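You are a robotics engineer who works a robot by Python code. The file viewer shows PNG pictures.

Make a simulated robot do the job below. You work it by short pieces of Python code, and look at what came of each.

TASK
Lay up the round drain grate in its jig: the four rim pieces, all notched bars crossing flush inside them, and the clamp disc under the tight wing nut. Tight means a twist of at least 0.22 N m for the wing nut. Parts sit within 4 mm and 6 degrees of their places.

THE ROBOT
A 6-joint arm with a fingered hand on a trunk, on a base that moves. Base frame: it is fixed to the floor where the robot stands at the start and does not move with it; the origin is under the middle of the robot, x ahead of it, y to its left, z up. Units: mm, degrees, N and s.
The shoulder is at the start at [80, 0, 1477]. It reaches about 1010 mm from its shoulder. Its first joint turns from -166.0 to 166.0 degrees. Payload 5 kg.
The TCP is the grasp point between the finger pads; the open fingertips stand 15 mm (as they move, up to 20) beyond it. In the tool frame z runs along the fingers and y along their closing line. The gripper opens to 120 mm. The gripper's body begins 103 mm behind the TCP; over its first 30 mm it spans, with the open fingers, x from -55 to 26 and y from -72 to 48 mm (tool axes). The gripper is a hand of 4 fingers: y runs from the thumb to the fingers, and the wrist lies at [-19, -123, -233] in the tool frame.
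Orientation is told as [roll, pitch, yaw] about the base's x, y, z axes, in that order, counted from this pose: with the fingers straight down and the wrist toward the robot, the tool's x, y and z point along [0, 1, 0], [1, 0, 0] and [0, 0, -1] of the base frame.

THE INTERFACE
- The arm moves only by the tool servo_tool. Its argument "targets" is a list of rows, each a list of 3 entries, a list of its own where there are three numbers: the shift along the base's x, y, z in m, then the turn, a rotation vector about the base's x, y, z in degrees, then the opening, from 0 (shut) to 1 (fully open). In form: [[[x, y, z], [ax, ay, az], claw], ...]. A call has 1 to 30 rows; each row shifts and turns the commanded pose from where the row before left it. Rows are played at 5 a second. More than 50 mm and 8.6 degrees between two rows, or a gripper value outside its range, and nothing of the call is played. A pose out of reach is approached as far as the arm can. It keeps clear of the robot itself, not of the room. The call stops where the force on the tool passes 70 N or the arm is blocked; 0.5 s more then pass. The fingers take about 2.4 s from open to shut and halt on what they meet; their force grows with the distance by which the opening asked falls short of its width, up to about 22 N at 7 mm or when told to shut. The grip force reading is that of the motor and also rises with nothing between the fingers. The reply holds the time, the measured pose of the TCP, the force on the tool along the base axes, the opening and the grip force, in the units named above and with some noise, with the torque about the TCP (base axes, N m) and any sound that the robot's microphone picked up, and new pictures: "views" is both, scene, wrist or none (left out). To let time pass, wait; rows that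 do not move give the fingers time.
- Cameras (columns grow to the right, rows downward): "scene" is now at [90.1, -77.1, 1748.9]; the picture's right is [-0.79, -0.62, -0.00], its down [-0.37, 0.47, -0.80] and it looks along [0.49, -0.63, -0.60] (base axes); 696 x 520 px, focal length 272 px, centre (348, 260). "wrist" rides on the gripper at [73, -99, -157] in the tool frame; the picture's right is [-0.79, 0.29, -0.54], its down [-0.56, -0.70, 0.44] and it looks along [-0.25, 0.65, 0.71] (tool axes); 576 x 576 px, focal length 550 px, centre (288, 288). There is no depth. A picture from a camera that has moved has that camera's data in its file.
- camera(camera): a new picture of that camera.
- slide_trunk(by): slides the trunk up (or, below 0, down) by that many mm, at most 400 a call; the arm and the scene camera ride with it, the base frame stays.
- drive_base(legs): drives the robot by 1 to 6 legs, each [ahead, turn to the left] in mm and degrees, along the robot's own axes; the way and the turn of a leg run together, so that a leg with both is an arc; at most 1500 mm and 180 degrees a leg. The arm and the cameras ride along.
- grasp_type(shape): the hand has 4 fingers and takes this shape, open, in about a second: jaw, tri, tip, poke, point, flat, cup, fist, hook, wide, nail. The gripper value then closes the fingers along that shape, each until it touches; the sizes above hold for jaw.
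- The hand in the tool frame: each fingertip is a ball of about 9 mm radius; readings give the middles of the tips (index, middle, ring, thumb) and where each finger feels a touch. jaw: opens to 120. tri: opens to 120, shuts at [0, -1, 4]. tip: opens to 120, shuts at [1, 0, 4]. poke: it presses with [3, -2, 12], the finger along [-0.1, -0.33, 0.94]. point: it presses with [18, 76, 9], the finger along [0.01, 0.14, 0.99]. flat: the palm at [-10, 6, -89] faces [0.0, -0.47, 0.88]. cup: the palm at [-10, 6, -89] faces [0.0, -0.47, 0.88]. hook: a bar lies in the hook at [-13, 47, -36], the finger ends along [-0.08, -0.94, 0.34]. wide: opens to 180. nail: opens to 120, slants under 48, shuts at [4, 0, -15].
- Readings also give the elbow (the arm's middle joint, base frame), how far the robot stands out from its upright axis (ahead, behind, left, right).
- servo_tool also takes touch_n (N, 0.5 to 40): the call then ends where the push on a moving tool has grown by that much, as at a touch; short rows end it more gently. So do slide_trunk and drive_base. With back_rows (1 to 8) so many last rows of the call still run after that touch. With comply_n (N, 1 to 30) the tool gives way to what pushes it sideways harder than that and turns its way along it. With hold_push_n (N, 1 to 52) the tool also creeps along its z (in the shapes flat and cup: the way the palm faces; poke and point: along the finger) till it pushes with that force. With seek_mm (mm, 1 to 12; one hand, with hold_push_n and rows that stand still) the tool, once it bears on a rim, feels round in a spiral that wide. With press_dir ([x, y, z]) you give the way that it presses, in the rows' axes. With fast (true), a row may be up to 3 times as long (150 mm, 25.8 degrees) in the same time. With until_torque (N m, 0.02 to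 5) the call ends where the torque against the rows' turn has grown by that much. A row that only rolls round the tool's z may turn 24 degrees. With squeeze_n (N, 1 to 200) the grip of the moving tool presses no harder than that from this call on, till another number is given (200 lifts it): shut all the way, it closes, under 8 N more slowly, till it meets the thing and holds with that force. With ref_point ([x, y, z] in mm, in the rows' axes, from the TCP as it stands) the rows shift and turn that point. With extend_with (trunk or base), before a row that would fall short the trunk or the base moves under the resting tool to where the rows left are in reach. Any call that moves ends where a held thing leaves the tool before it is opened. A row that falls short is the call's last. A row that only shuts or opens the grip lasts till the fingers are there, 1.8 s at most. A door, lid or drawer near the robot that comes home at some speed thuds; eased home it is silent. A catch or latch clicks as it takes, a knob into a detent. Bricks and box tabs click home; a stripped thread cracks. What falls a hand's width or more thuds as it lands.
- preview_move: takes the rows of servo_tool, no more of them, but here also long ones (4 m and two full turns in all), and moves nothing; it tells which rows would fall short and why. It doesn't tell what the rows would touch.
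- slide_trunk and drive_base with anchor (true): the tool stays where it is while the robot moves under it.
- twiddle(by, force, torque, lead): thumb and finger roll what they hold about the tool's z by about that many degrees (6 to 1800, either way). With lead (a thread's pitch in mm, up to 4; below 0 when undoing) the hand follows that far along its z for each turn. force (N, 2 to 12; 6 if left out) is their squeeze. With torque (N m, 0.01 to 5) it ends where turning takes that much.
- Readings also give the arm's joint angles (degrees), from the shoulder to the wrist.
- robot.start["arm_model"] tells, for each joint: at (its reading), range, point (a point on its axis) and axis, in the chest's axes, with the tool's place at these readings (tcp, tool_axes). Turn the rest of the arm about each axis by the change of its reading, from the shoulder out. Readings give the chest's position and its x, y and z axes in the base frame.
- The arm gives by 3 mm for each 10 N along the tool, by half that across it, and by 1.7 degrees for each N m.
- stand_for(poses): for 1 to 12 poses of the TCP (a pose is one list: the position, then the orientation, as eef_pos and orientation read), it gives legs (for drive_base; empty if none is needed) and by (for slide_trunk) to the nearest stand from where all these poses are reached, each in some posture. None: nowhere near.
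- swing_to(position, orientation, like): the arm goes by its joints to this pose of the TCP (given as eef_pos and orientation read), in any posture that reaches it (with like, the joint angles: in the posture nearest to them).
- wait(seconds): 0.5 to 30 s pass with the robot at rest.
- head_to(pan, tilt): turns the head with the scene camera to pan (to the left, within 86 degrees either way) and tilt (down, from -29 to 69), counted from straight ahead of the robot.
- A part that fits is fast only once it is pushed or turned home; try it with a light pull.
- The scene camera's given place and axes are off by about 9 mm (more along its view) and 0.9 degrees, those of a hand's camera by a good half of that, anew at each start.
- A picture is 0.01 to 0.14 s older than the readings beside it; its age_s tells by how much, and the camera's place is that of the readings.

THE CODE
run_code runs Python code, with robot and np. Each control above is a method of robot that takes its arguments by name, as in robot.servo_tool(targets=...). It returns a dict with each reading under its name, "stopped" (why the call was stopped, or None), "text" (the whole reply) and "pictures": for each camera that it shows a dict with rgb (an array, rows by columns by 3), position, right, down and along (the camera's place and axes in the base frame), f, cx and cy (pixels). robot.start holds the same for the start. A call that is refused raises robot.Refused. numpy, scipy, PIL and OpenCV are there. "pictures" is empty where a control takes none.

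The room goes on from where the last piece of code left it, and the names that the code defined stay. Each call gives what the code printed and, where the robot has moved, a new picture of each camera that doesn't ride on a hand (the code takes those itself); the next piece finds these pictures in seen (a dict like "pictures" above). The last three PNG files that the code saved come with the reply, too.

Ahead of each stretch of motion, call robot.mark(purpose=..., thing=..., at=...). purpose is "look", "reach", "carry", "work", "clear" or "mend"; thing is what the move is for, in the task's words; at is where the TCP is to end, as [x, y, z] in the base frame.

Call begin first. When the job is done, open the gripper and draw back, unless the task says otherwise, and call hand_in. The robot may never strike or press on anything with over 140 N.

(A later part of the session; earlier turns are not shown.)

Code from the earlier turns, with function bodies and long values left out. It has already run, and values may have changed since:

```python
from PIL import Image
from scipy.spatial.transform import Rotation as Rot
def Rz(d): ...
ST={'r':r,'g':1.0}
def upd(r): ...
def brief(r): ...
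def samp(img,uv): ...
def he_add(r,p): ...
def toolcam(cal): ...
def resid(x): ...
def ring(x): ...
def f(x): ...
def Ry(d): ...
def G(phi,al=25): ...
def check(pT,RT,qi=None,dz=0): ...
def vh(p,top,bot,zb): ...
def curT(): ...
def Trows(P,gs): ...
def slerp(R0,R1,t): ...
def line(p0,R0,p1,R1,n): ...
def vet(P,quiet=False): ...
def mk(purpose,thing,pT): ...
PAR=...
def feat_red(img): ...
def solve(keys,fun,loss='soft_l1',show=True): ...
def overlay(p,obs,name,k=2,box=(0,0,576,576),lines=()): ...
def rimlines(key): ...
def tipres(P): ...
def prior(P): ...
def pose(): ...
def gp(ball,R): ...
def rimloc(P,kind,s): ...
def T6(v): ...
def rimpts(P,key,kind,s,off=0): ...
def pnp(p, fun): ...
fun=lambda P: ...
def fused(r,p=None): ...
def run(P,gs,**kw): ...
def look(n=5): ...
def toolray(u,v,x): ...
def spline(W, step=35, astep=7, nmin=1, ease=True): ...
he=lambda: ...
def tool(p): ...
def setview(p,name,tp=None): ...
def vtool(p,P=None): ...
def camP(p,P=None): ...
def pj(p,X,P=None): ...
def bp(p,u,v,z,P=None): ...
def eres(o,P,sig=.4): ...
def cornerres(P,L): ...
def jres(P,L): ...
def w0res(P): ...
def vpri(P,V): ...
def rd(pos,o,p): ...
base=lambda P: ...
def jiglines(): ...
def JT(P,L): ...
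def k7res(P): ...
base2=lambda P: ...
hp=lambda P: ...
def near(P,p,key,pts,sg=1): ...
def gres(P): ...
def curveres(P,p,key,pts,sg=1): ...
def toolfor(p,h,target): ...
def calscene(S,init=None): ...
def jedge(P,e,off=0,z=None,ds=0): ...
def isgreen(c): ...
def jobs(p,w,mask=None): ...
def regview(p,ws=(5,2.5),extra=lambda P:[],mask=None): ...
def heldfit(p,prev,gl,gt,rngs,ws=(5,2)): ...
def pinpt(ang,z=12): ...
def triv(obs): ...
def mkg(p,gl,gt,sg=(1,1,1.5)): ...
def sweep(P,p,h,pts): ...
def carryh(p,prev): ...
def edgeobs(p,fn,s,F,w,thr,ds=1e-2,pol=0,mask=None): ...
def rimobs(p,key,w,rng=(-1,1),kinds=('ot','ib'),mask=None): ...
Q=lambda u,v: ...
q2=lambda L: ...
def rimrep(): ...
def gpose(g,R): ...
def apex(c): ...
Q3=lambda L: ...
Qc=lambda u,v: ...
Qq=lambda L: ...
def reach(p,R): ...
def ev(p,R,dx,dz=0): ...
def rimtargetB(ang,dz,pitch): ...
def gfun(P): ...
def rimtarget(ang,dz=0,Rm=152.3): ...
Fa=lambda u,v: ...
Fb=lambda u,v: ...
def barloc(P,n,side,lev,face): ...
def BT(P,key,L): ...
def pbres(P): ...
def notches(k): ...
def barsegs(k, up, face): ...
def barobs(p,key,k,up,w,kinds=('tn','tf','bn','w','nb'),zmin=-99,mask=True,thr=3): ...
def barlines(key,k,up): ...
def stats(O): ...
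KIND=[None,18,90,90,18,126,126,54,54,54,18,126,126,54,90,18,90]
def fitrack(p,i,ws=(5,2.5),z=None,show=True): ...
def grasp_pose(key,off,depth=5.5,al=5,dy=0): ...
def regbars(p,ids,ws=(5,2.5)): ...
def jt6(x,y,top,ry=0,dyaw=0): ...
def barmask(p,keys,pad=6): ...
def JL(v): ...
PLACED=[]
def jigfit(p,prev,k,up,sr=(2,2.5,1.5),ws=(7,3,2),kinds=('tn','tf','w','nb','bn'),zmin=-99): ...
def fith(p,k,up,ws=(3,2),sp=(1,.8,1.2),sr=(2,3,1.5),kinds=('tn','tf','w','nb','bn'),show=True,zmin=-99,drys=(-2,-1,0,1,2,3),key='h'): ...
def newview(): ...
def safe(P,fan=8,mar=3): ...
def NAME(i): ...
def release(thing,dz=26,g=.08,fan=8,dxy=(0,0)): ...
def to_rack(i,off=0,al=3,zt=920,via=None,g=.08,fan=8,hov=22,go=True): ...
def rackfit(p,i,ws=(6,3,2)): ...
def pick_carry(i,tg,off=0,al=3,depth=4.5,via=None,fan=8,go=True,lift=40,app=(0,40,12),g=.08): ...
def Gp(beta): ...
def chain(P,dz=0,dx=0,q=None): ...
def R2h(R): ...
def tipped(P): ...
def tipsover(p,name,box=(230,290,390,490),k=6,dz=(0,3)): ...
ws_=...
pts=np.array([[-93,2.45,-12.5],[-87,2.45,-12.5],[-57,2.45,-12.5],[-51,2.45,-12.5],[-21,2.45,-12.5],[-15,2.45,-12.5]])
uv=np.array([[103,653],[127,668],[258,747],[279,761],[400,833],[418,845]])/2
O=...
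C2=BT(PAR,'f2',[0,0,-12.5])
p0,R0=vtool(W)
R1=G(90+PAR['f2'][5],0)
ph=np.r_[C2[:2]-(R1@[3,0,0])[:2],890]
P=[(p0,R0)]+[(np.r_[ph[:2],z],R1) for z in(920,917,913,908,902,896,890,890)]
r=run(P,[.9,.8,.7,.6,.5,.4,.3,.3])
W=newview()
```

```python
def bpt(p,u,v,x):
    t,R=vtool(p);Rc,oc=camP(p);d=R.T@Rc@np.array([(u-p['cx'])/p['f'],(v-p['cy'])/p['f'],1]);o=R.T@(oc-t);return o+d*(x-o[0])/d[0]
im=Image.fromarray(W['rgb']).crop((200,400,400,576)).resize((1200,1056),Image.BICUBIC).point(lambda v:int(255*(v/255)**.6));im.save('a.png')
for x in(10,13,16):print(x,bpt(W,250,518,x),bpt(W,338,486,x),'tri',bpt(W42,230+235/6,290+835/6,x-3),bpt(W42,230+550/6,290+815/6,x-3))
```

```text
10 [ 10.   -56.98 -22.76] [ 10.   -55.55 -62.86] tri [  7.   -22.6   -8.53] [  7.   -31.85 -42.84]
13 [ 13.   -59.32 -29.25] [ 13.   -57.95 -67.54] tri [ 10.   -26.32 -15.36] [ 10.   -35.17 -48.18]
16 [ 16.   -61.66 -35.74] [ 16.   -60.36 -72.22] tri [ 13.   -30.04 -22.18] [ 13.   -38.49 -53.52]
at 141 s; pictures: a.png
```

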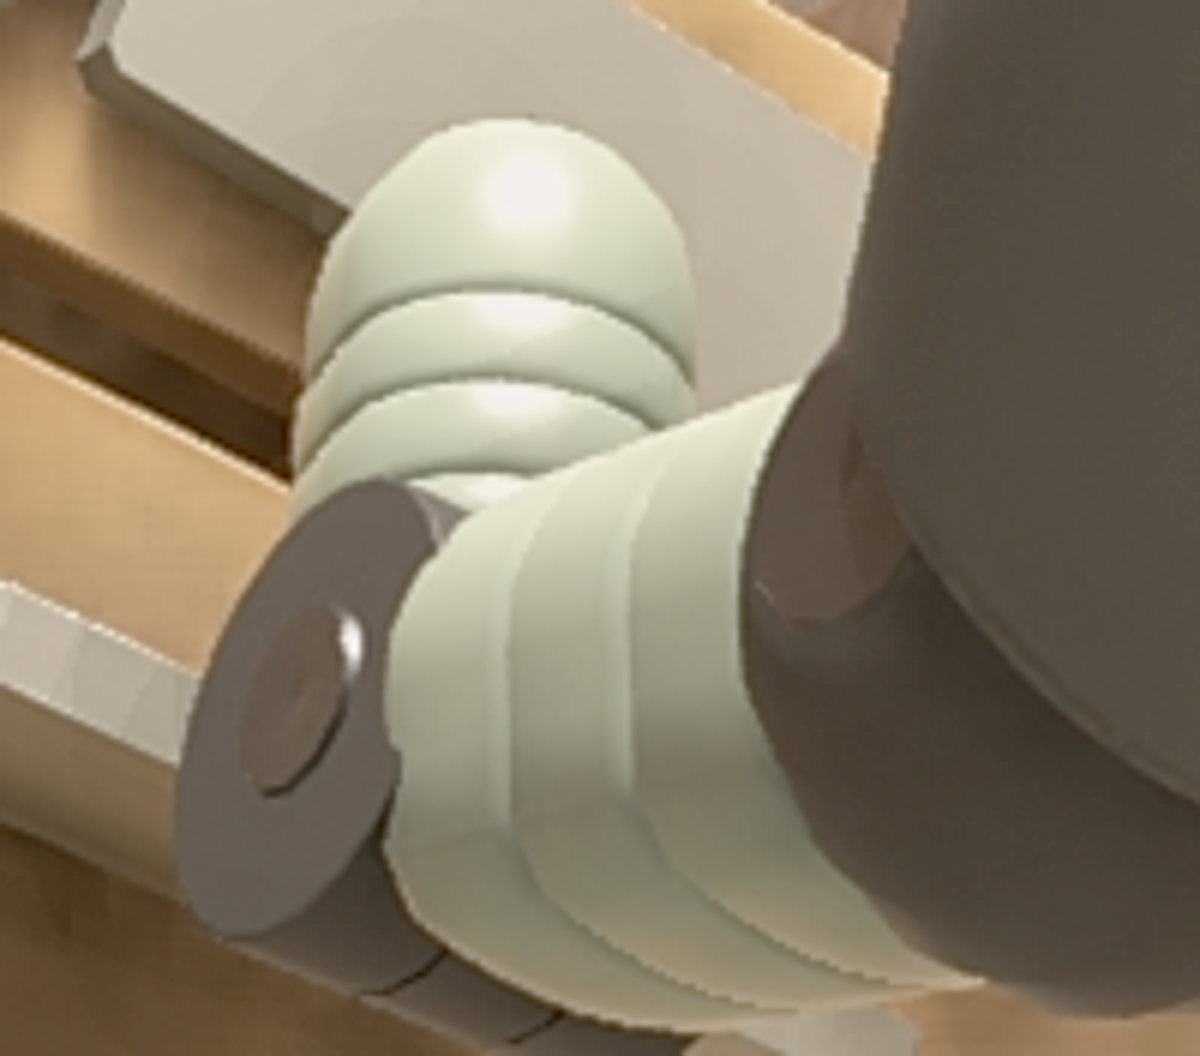

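```python
def Rx(a): return Rot.from_rotvec([np.radians(a),0,0]).as_matrix()
def grasp_pose(key,off,depth=5.5,al=2,dy=0,roll=4):
    b=PAR[key];R=Rx(roll)@G(90+b[5],al);return gp(BT(PAR,key,[off,dy,-depth]),R),R
p0,R0=vtool(W);pg,Rg=grasp_pose('b3',0,5.5,2,.5)
mk('reach',NAME(3),pg)
P=spline([(p0,R0),(p0+[0,-8,18],R0),(pg+[0,0,33],Rg)],step=25)
safe(P);r=run(P,[.3]*(len(P)-1))
r=upd(robot.grasp_type(shape='tri'))
p0,R0=ST['pose']
P=[(p0,R0)]+line(p0,R0,pg+[0,0,22],Rg,10)+[(pg+[0,0,22],Rg)]
r=run(P,list(np.linspace(.9,.08,10))+[.08])
W=newview();O=rackfit(W,3);overlay(W,O,'a.png',2,lines=barlines('b3',90,True)+barlines('f2',90,True))
```

```text
vet: joint margin 35 fan 421 ikerr 0.0
t 141.9 T [849.4 449.6 916.5] oriT [-2.  -4.  89.8] F_T [ 0.2 -0.5 -0.3] M [0.01 0.02 0.03] gap 35.4 ff 0.1 q [-29.1, 36.4, 0.0, 63.2, 36.1, -79.9, -65.4] stop None
   pose [848.68 449.19 916.99] err [0.24 1.26 0.52] [-0.03 -0.01 -0.08] tips [3.3, 27.1, -14.0] [3.4, -28.2, -16.2] []
t 145.5 T [848.6 445.4 906.2] oriT [-1.9 -3.9 89.5] F_T [ 0.5 -0.1  0.6] M [-0.02  0.03  0.05] gap 12.0 ff 13.3 q [-28.9, 36.3, 0.0, 61.4, 36.3, -78.5, -66.6] stop None
   pose [848.57 445.95 905.99] err [ 0.13 -1.98  0.52] [-0.1   0.08 -0.23] tips [11.4, 15.4, 5.3] [0.9, -13.7, 2.9] []
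b3 [848.29 446.47 884.23  -0.28   0.    -0.5 ] d [-0.32 -0.09  0.02 -0.19  0.   -0.32] sc 143 [('tn', 35, -0.03, 0.23), ('tf', 33, 0.18, 0.34), ('w', 24, -0.11, 0.26), ('nb', 8, -0.18, 0.09)]
at 145 s; pictures: scene, a.png
```

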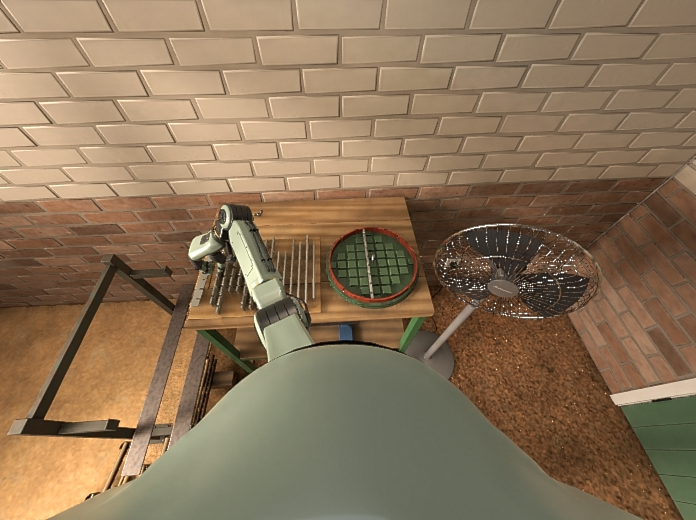

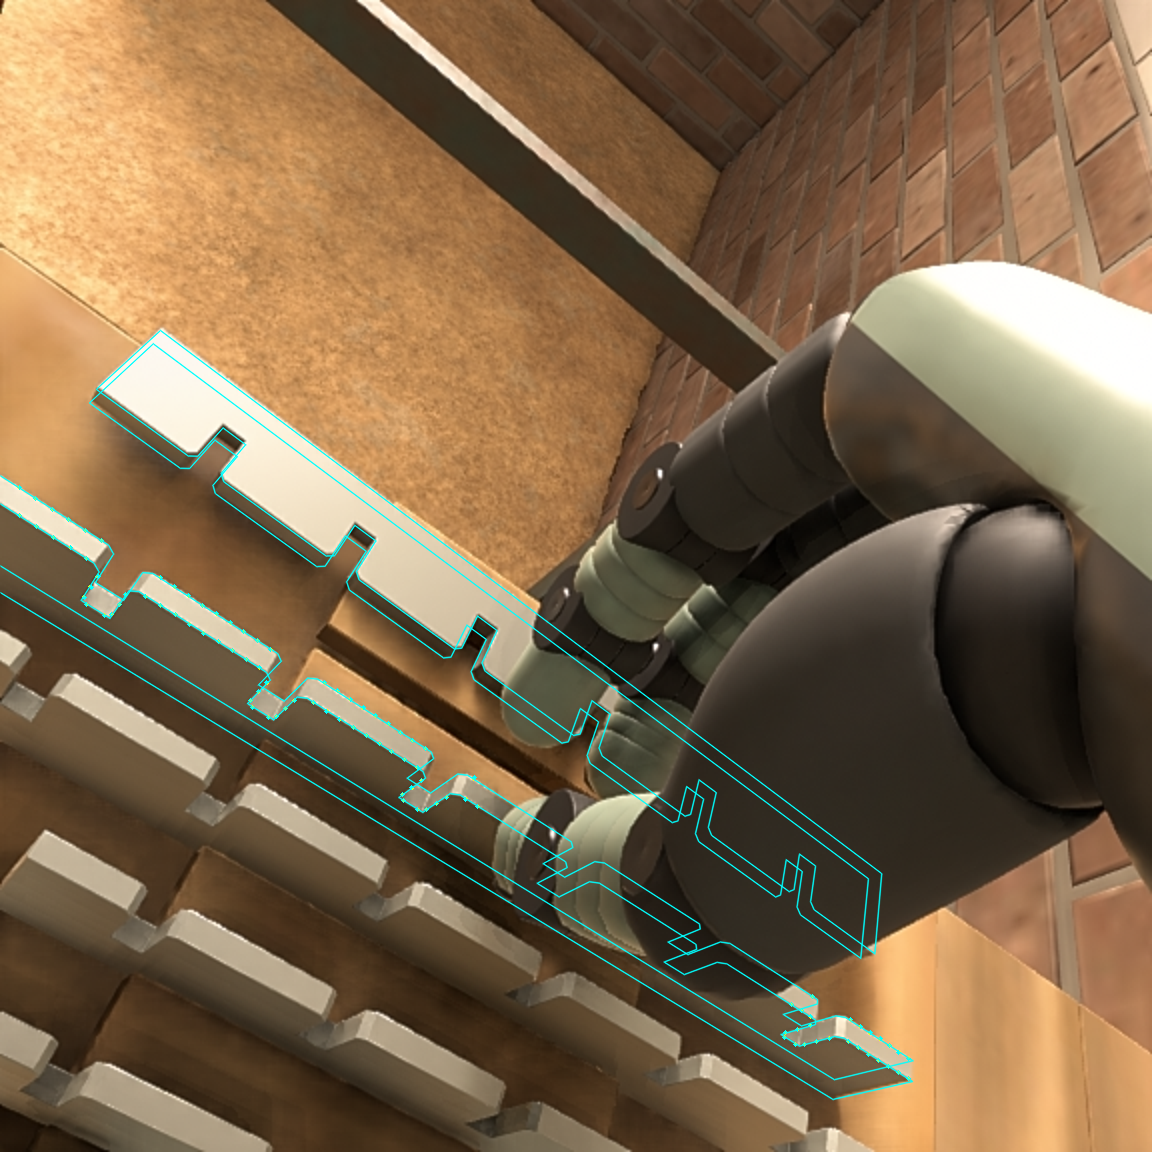

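```python
def grip(i,off=0,al=2,depth=5.5,g=.08,sq=20,dy=0.,roll=4):
    W0=ST['w'];key='b%d'%i;p0,R0=vtool(W0)
    pg,Rg=grasp_pose(key,off,depth,al,dy,roll)
    A=[(p0,R0),(pg+[0,0,13],Rg),(pg+[0,0,5],Rg),(pg+[0,0,1],Rg),(pg,Rg),(pg,Rg)]
    safe(A)
    r=run(A,[g,g,g,g,0],squeeze_n=sq)
    Wg=newview();print(r['fingertips'])
    PAR['h']=PAR[key].copy()
    O=fith(Wg,KIND[i],i<=8,kinds=('tn','tf','w','nb') if i<=8 else('tn','tf','e','w','nb'),zmin=-14 if i<=8 else -19,sr=(1.5,.2,.6),sp=(1,1,.6),drys=(0,))
    overlay(Wg,O,'a.png',2,lines=barlines('h',KIND[i],i<=8));return Wg
W=grip(3)
```

```text
vet: joint margin 36 fan 420 ikerr 0.0
t 147.2 T [848.  447.5 883. ] oriT [-2.  -3.8 89.6] F_T [ 0.2 -0.9  1.8] M [-0.01  0.01 -0.03] gap 0.0 ff 20.0 q [-29.1, 36.4, 0.0, 57.6, 36.7, -75.5, -68.7] stop None
   pose [847.98 448.04 883.56] err [-0.15  0.72  0.06] [-0.2   0.    0.15] tips [11.8, 8.1, 4.9] [0.8, -10.8, 4.0] ['touch: [[10.5, 2.5, 4.6], [-10.7, 2.2, 3.9], -, [0.9, -4.0, 6.4]]']
[[11.8, 8.1, 4.9], [-11.1, 8.7, 5.1], [-33.2, -8.2, -68.9], [0.8, -10.8, 4.0]]
h [848.58 448.43 883.93  -2.65  -0.03  -0.42] d [ 0.3   1.96 -0.3  -2.37 -0.03  0.08] grip in bar [-0.44 -1.04 -5.19] sc 135 [('tn', 36, 0.04, 0.16), ('tf', 33, 0.17, 0.21), ('w', 21, -0.09, 0.2), ('nb', 8, -0.22, 0.16)]
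at 147 s; pictures: scene, a.png
```

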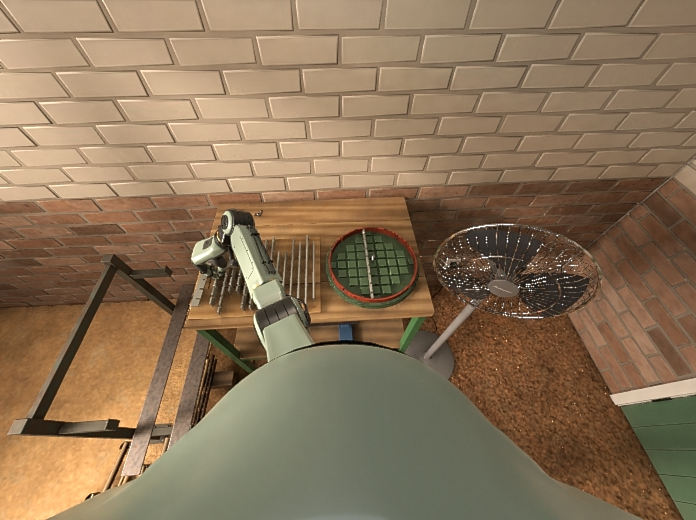

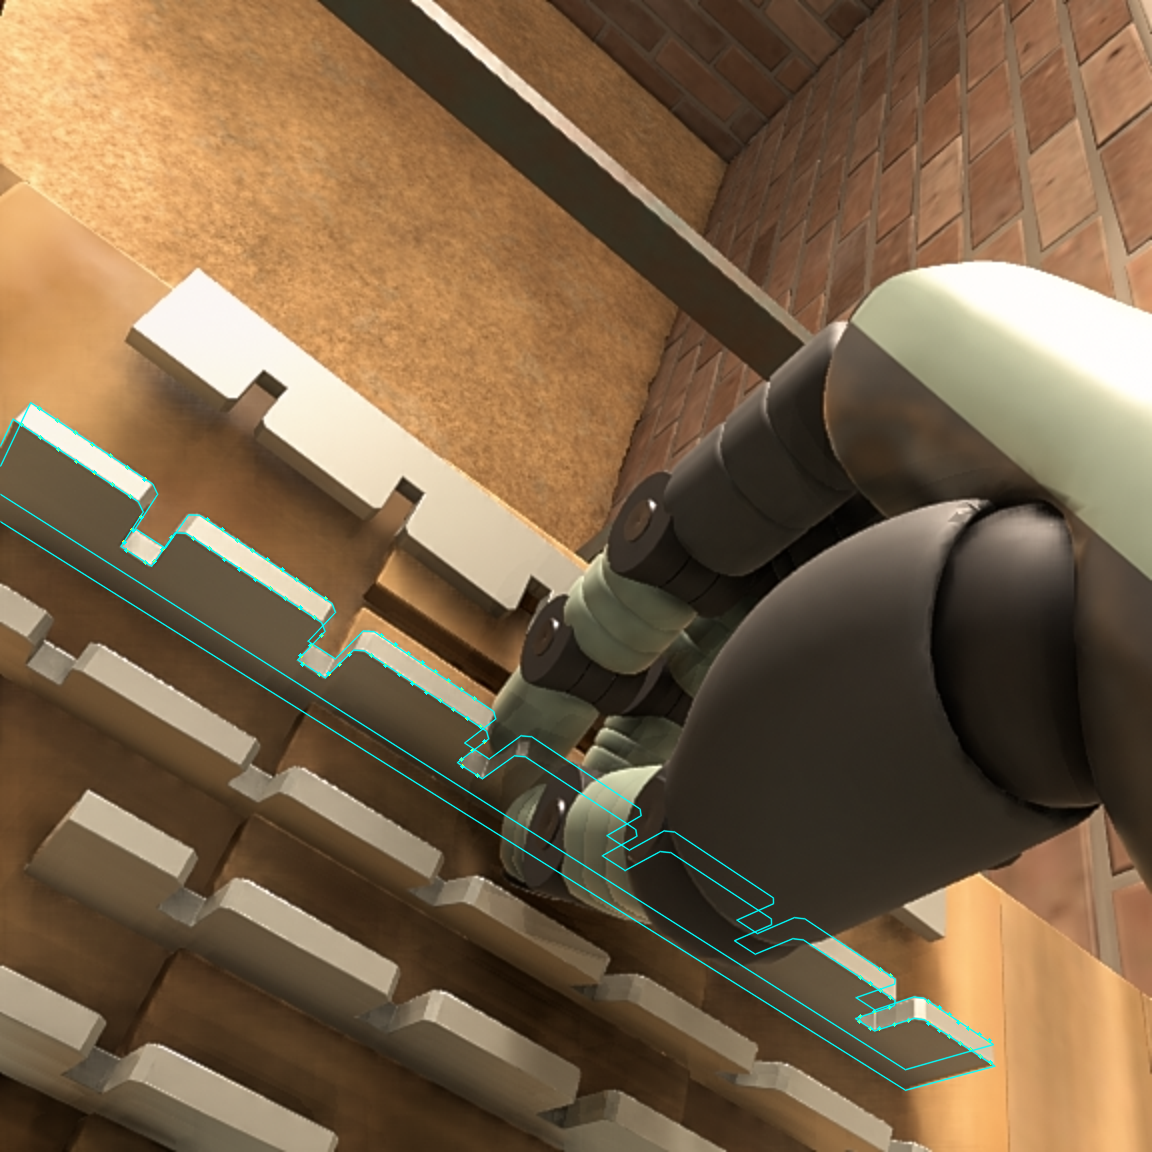

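```python
p0,R0=vtool(W)
r=run([(p0,R0)]+[(p0+[0,-.3,z],R0) for z in(2,4.5,7,9)],[0]*4);print(r['fingertips'])
Wp=W;W=newview();regbars(W,[5],ws=(5,2.5));carryh(W,Wp)
O=fith(W,90,True,kinds=('tn','tf','w','nb'),sr=(3,2,1.5),drys=(-1,0,1))
overlay(W,O,'a.png',2,lines=barlines('h',90,True))
```

```text
t 148.5 T [849.5 447.1 890.3] oriT [-1.9 -3.8 89.6] F_T [ 0.5  0.6 -2.1] M [ 0.01  0.05 -0.02] gap 0.0 ff 19.9 q [-29.0, 36.3, 0.0, 59.1, 36.6, -76.6, -67.9] stop None
   pose [848.86 447.33 890.83] err [ 0.88 -0.41 -1.73] [ 0.05  0.05 -0.  ] tips [11.8, 8.1, 4.9] [0.8, -10.8, 4.0] ['touch: [[11.9, 1.5, 4.4], [-11.4, 1.6, 4.2], -, [0.8, -3.3, 4.0]]']
[[11.8, 8.1, 4.9], [-12.3, 9.0, 5.4], [-33.1, -5.4, -77.4], [0.8, -10.8, 4.0]]
regbars [-0.27  0.32  0.17  0.   -0.01  0.02] [('tn', 25, -0.02, 0.28), ('tf', 29, 0.08, 0.21), ('w', 18, -0.02, 0.21), ('nb', 5, -0.32, 0.08)]
h [849.41 448.33 891.23  -1.96  -0.43  -0.02] d [ 0.22  0.29 -0.14  0.64 -0.44  0.38] grip in bar [-0.71 -1.4  -5.04] sc 136 [('tn', 36, 0.0, 0.2), ('tf', 33, 0.16, 0.23), ('w', 21, 0.02, 0.33), ('nb', 8, -0.08, 0.12)]
at 149 s; pictures: scene, a.png
```

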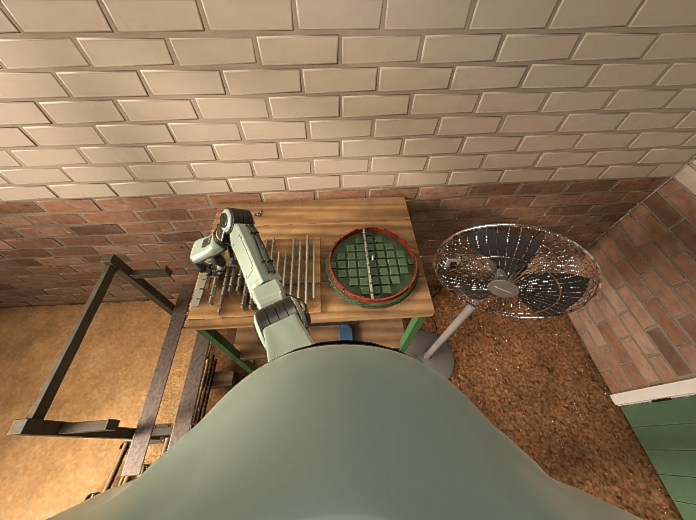

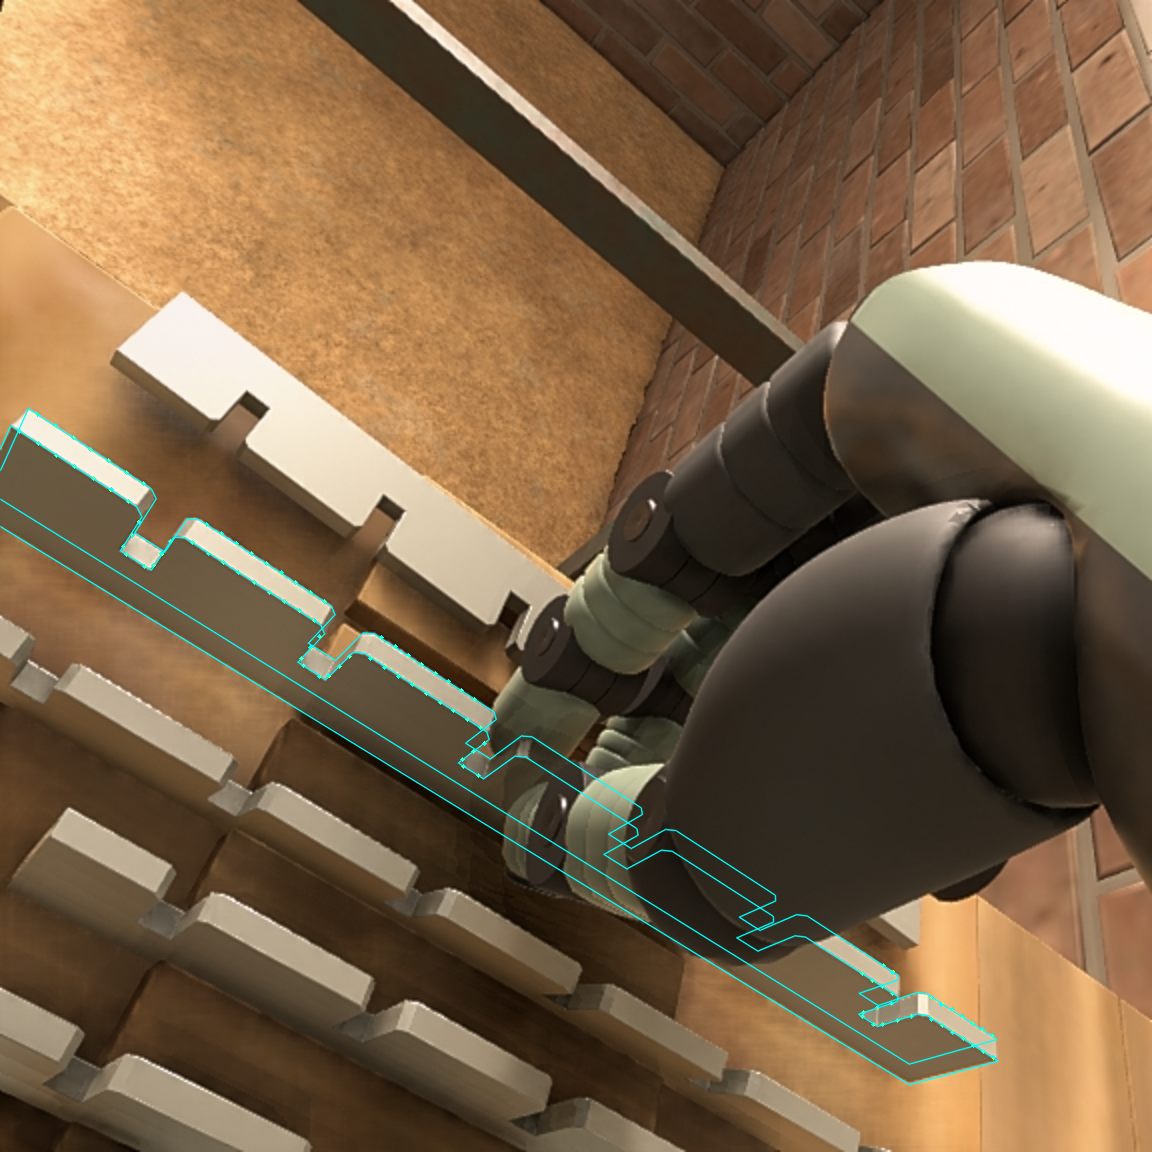

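```python
p0,R0=vtool(W);mk('carry',NAME(3),JT(PAR,[0,90,16]))
r=run([(p0,R0)]+[(p0+[0,0,z],R0) for z in(7,20,35,46,51)],[0]*5);print(r['fingertips'])
Wp=W;W=newview();carryh(W,Wp)
O=fith(W,90,True,sr=(3,2,1.5),drys=(-1,0,1))
overlay(W,O,'a.png',2,lines=barlines('h',90,True))
```

```text
t 150.0 T [847.7 447.5 941.3] oriT [-1.9 -3.8 89.6] F_T [-0.  -0.7 -2.2] M [ 0.    0.04 -0.05] gap 0.0 ff 20.5 q [-29.0, 36.8, 0.0, 66.7, 35.8, -83.2, -63.1] stop None
   pose [847.96 447.5  941.76] err [-0.63 -0.14 -0.23] [ 0.01  0.04 -0.03] tips [11.8, 8.1, 4.9] [0.8, -10.8, 4.0] ['touch: [[11.3, 2.4, 4.5], [-11.9, 1.8, 3.6], -, [0.2, -2.6, 4.7]]']
[[11.8, 8.1, 4.9], [-12.3, 9.0, 5.4], [-33.1, -5.4, -77.4], [0.8, -10.8, 4.0]]
h [848.78 448.16 942.02  -1.37  -0.5   -0.07] d [-0.   -0.02  0.03  0.58 -0.11 -0.03] grip in bar [-0.71 -1.42 -5.05] sc 183 [('tn', 36, -0.0, 0.24), ('tf', 32, 0.07, 0.41), ('w', 21, 0.03, 0.31), ('nb', 8, -0.28, 0.21), ('bn', 57, 0.08, 0.1)]
at 150 s; pictures: scene, a.png
```

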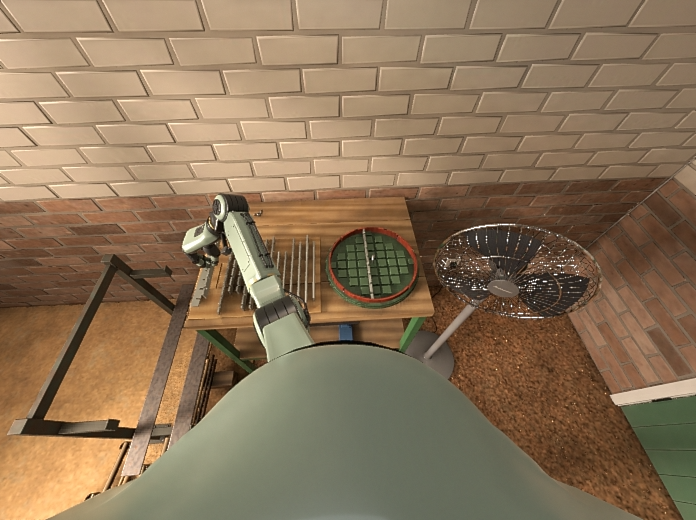

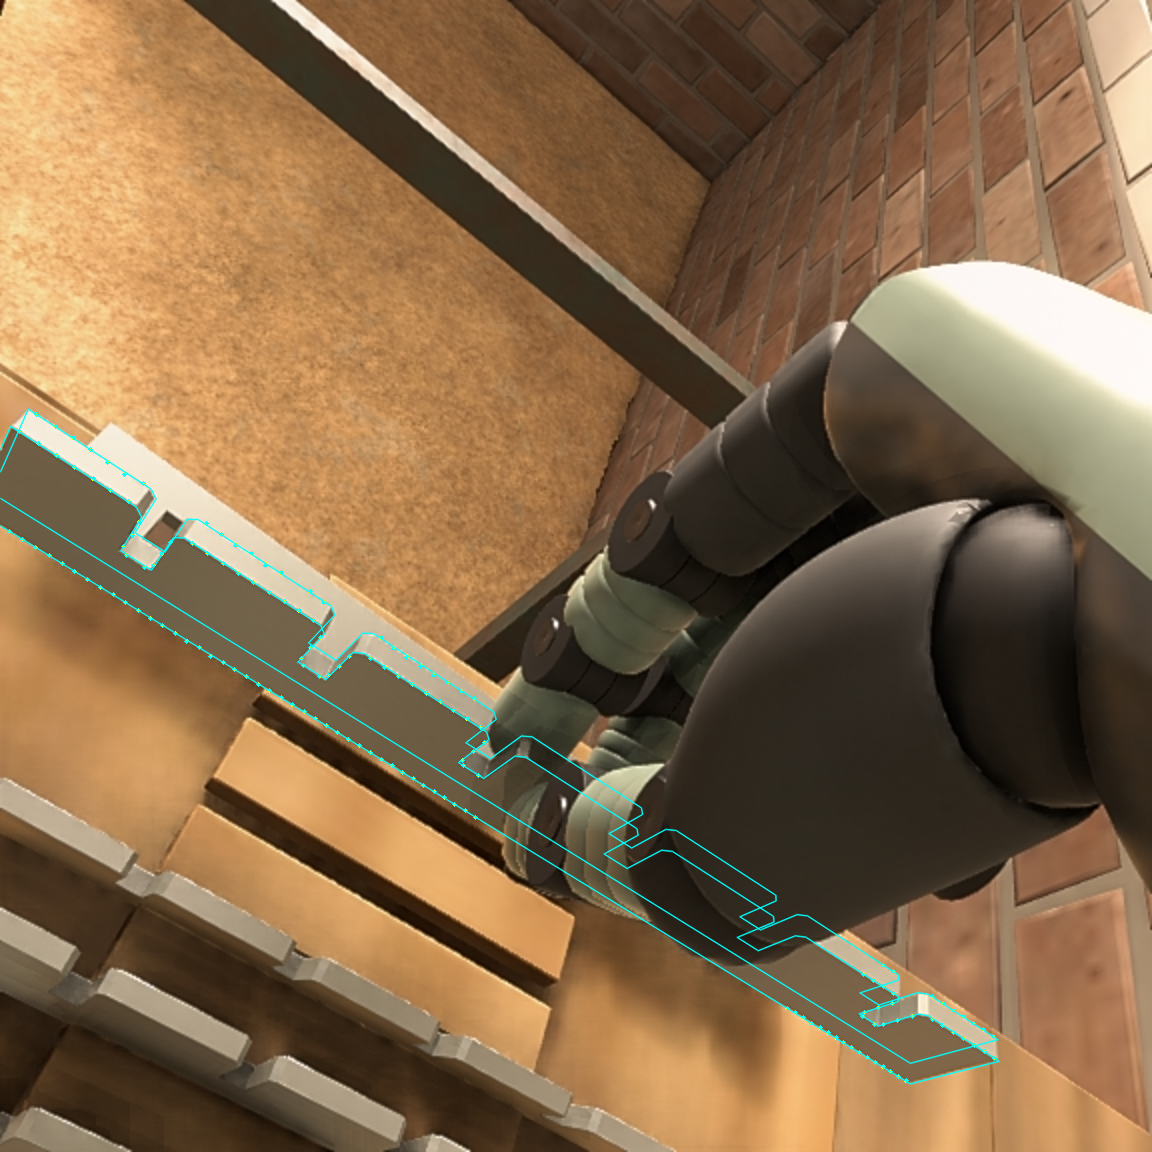

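```python
def flow(W,step=42,astep=7.5,r0=3,r1=3):
    dense=[W[0]]
    for (a,Ra),(b,Rb) in zip(W[:-1],W[1:]):
        c=max(np.linalg.norm(b-a)/step,np.degrees(Rot.from_matrix(Rb@Ra.T).magnitude())/astep)
        dense+=line(a,Ra,b,Rb,max(2,int(np.ceil(c*40))))
    N=len(dense)-1;L=N/40
    n=1
    while True:
        k=np.arange(n);v=np.minimum(1,np.minimum((k+1)/(r0+1),(n-k)/(r1+1)))
        if v.sum()>=L:break
        n+=1
    t=np.r_[0,np.cumsum(v)]/v.sum()
    return [dense[int(round(x*N))] for x in t]
def runlong(S,g,**kw):
    gs=list(g) if hasattr(g,'__len__') else [g]*(len(S)-1)
    assert len(S)<=31,len(S)
    return run(S,gs,**kw)
def carry(i,tg,via=None,app=(0,35,16),fan=8,step=42,astep=7.5,r0=3,r1=2):
    Wg=ST['w'];pc,Rg=vtool(Wg);pt,Rt=toolfor(Wg,PAR['h'],tg)
    S=flow([(pc,Rg)]+(via(pc,Rg,pt,Rt) if via else [])+[(pt+app,Rt),(pt,Rt)],step,astep,r0,r1)
    safe(S,fan);print(len(S))
    r=runlong(S,0)
    W=newview()
    if r['stopped'] is None:
        O=jigfit(W,Wg,KIND[i],i<=8,ws=(3,2));overlay(W,O+W['jo'],'a.png',2,lines=barlines('h',KIND[i],i<=8))
    else: overlay(W,[],'a.png',2)
    return W
W=carry(3,jt6(0,85,920))
```

```text
vet: joint margin 5 fan 90 ikerr 0.0
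15
t 153.4 T [859.8  -2.3 922.2] oriT [-1.5 -5.6 89. ] F_T [ 0.3  0.6 -2.7] M [0.02 0.01 0.03] gap 0.0 ff 20.0 q [15.0, 34.3, 0.0, 66.9, 43.5, -109.2, -96.5] stop None
   pose [860.37  -1.77 921.8 ] err [-0.61 -0.37  2.06] [ 0.4  -0.16 -0.29] tips [11.8, 8.1, 4.9] [0.8, -10.8, 4.0] ['touch: [[11.4, 2.6, 5.5], [-11.8, 1.9, 4.6], -, [0.0, -2.3, 4.6]]']
reg [ 0.55 -0.02 -0.41  0.    0.03 -0.04] [(67, -0.0, 0.22), (59, -0.02, 1.02)]
h [861.9   -1.34 921.72   0.58   0.05  -0.37] d [ 0.15 -0.2   0.06  0.18  0.18  0.33] grip in bar [-0.86 -1.24 -5.12] sc 174 [('tn', 36, 0.0, 0.18), ('tf', 33, 0.22, 0.2), ('w', 21, -0.04, 0.32), ('nb', 8, -0.31, 0.28), ('bn', 49, -0.03, 0.19)]
in jig [  0.09  84.4  921.72   0.58   0.05   0.01]
at 153 s; pictures: scene, a.png
```

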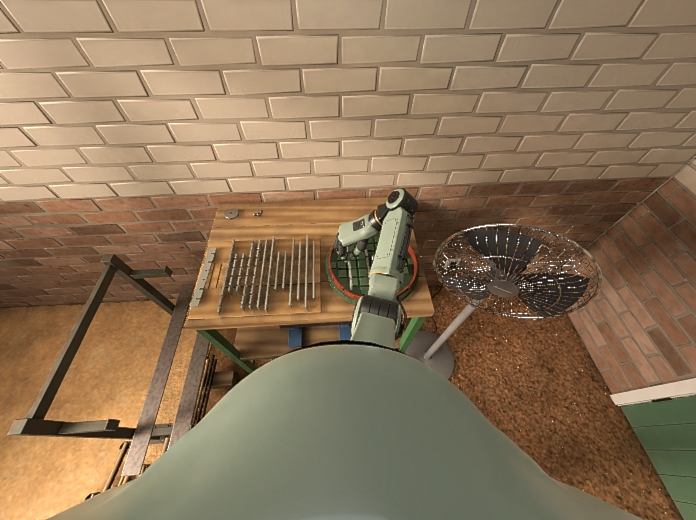

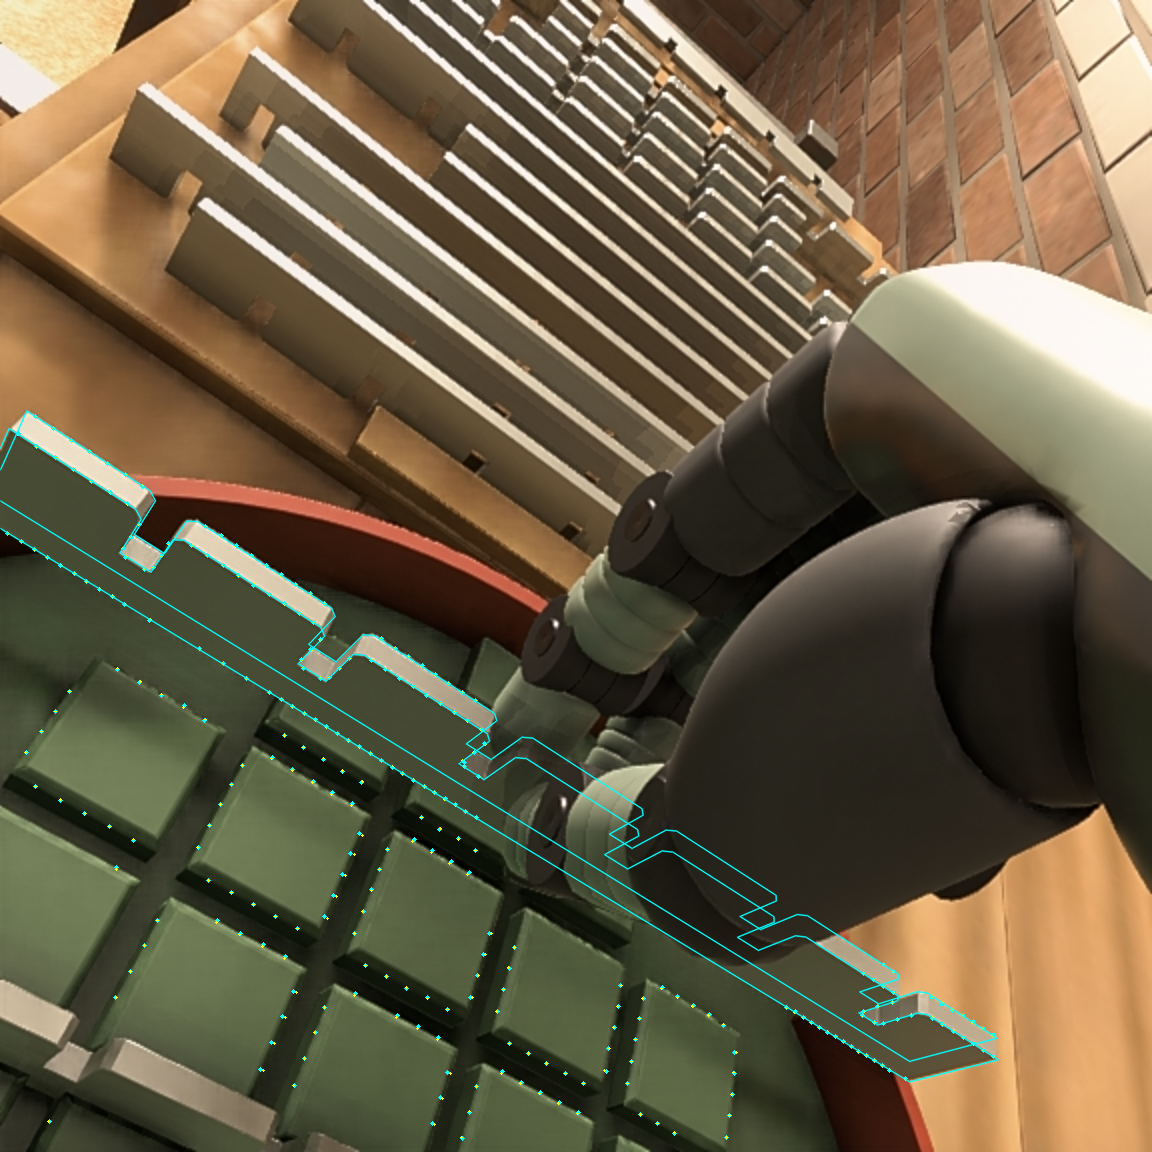

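```python
def insert(i,WP,fan=8,touch=5,kinds=None,zmin=-99):
    Wp=ST['w'];h=PAR['h'].copy()
    P=[vtool(Wp)]+[toolfor(Wp,h,w) for w in WP];safe(P,fan,1)
    r=run(P,[0]*len(WP),touch_n=touch)
    W=newview();O=jigfit(W,Wp,KIND[i],i<=8,ws=(3,2),kinds=kinds or ('tn','tf','w','nb'),zmin=zmin)
    overlay(W,O+W['jo'],'a.png',2,lines=barlines('h',KIND[i],i<=8));return W
W=insert(3,[jt6(0,85.5,912),jt6(0,87,905),jt6(0,89.3,900),jt6(0,89.7,895),jt6(0,89.7,891),jt6(0,89.7,887.8)])
```

```text
vet: joint margin 6 fan 83 ikerr 0.0
t 155.6 T [861.3   3.8 888.7] oriT [-1.5 -5.1 88.9] F_T [ 0.4 -0.4 -1.8] M [-0.    0.01  0.01] gap 0.0 ff 19.4 q [14.3, 33.7, 0.0, 62.9, 41.9, -105.3, -99.4] stop stopped in row 6: the force on the tool changed by as much as was asked; the commanded pose now lies on the row's line, as far along as the tool got
   pose [860.97   4.03 889.  ] err [0.12 0.52 1.53] [-0.04  0.1   0.01] tips [11.8, 8.1, 4.9] [-0.3, -10.5, 3.0] ['touch: [[11.0, 1.9, 3.9], [-12.3, 2.1, 4.0], -, [-0.3, -2.8, 3.9]]', "stopped in row 6: the force on the tool changed by as much as was asked; the commanded pose now lies on the row's line, as far along as the tool got"]
reg [-0.13  0.24 -0.27  0.    0.03 -0.02] [(52, 0.07, 0.35), (52, 0.34, 1.27)]
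h [861.9    4.68 889.13  -0.55   0.34  -0.26] d [ 0.08 -0.03  0.08 -0.52  0.2   0.13] grip in bar [-0.93 -1.16 -5.21] sc 128 [('tn', 36, -0.05, 0.2), ('tf', 33, 0.36, 0.15), ('w', 20, -0.03, 0.3), ('nb', 8, -0.23, 0.12)]
in jig [  0.06  90.43 889.13  -0.55   0.34   0.12]
at 156 s; pictures: scene, a.png
```

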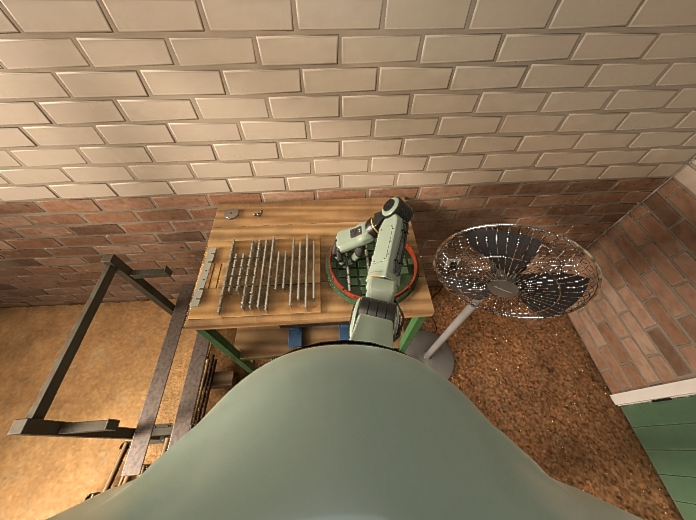

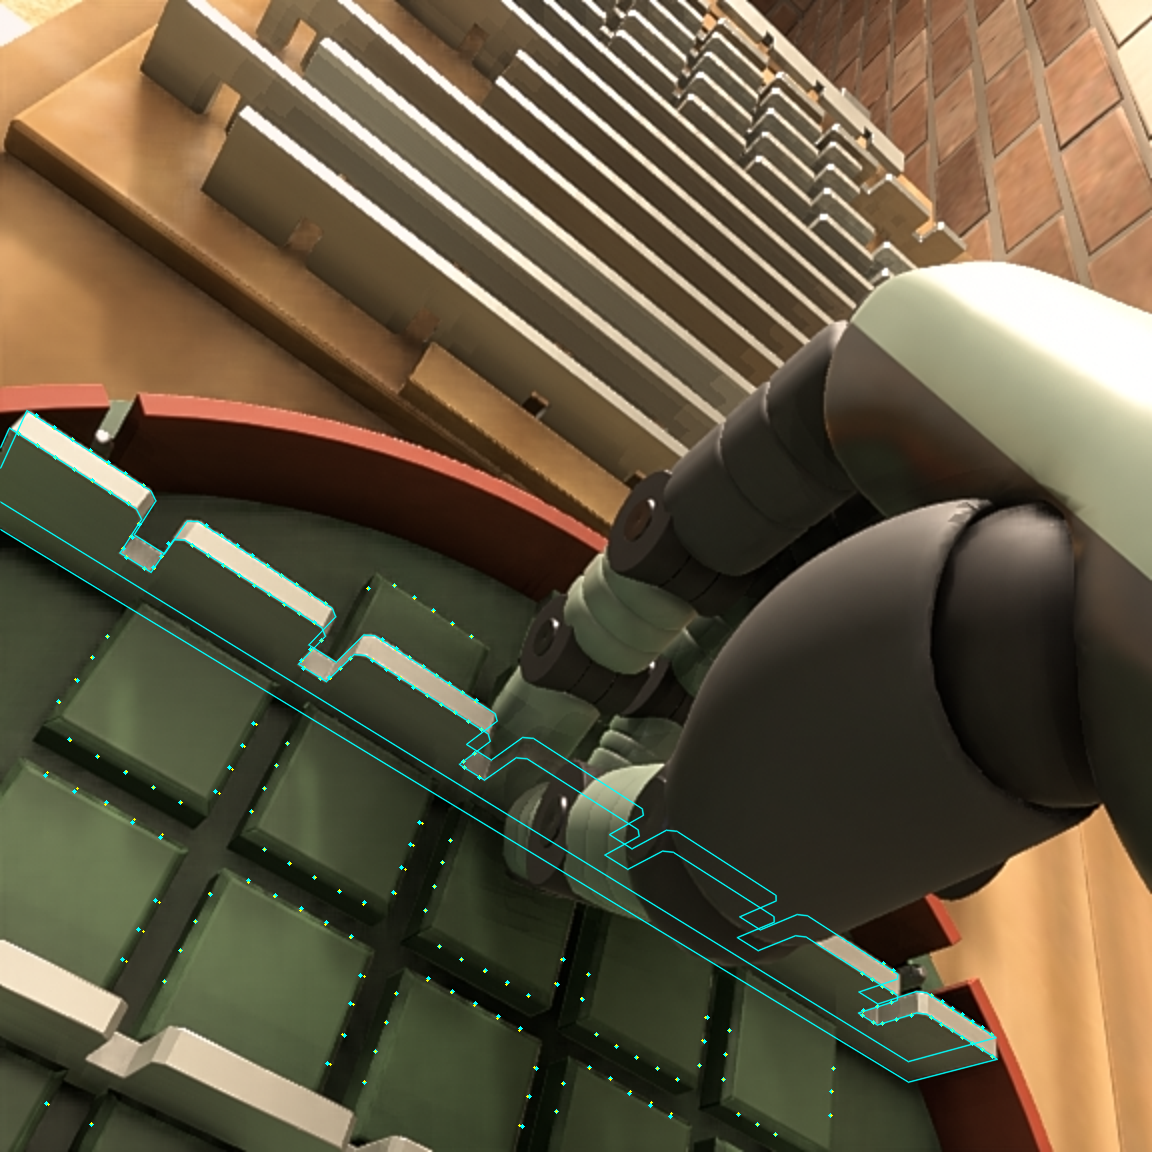

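```python
PAR['L90']=jt6(0,90,888.7);PLACED.append(('L90',90))
p0,R0=vtool(W);P=[(p0,R0),(p0,R0),(p0+[0,0,8],R0),(p0+[0,6,28],R0),(p0+[0,30,42],R0)]
safe(P);mk('clear',NAME(3),P[-1][0]);run(P,[.08]*4)
mk('mend',NAME(2),[852,498,860])
r=upd(robot.grasp_type(shape='nail'))
p0,R0=ST['pose'];R1=G(90+PAR['f2'][5],0)
ph=np.r_[C2[:2]-(R1@[3.3,-.5,0])[:2],878]
S=flow([(p0,R0),(ph+[0,-30,42],R1),(ph+[0,0,15],R1),(ph,R1)],r0=1,r1=3);safe(S)
n=len(S)-1;gs=np.maximum(.28,1-.085*np.arange(1,n+1));print(gs)
r=run(S,list(gs));print(r['fingertips'])
W=newview();regbars(W,[4],ws=(5,2.5));print(vtool(W)[0])
for w in(4,2):
    O=barobs(W,'f2',90,True,w,('tn','w','nb','bn'))
    solve(['f2'],lambda P:[eres(o,P) for o in O]+[(P['f2'][2:5]-[867.9,90,0])/[.3,.1,.1]])
overlay(W,O,'a.png',2,lines=barlines('f2',90,True))
```

```text
vet: joint margin 6 fan 84 ikerr 0.0
t 157.7 T [860.3  32.9 930.7] oriT [-1.4 -4.8 89. ] F_T [-0.3  0.5  0.8] M [-0.03 -0.01 -0.02] gap 8.8 ff 0.1 q [11.5, 32.7, 0.0, 71.8, 43.6, -109.2, -91.7] stop None
   pose [860.55  33.2  931.13] err [-0.29 -1.06  0.41] [-0.17 -0.02  0.05] tips [11.2, 14.2, 3.3] [-0.4, -14.9, 4.0] []
vet: joint margin 6 fan 124 ikerr 0.0
[0.92 0.83 0.74 0.66 0.57 0.49 0.4  0.32 0.28 0.28 0.28 0.28 0.28 0.28]
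t 162.0 T [853.5 498.7 876.3] oriT [ 0.2  0.  87.3] F_T [ 0.4 -0.1  0.5] M [-0.01 -0.02  0.02] gap 33.0 ff 0.0 q [-34.0, 45.0, 0.0, 41.7, 33.1, -68.5, -64.6] stop None
   pose [853.12 499.14 876.68] err [ 0.62  1.57 -1.32] [0.03 0.22 0.11] tips [4.7, 25.9, -15.6] [3.0, -26.4, -15.3] []
[[4.7, 25.9, -15.6], [-12.0, -4.3, -55.4], [-33.3, -7.7, -65.8], [3.0, -26.4, -15.3]]
regbars [ 0.2  -0.55 -0.09  0.   -0.01  0.03] [('tn', 6, 0.04, 0.23), ('w', 4, -0.01, 1.55)]
[853.31 498.58 876.6 ]
f2 [848.59 484.72 868.39  90.01   0.01  -2.79] +- [0.08 0.21 0.34 0.1  0.1  0.05]
cost 10.252921451853195 96
f2 [848.6  484.62 868.56  90.     0.01  -2.79] +- [0.07 0.2  0.33 0.1  0.1  0.05]
cost 6.121887493432224 96
at 162 s; pictures: scene, a.png
```

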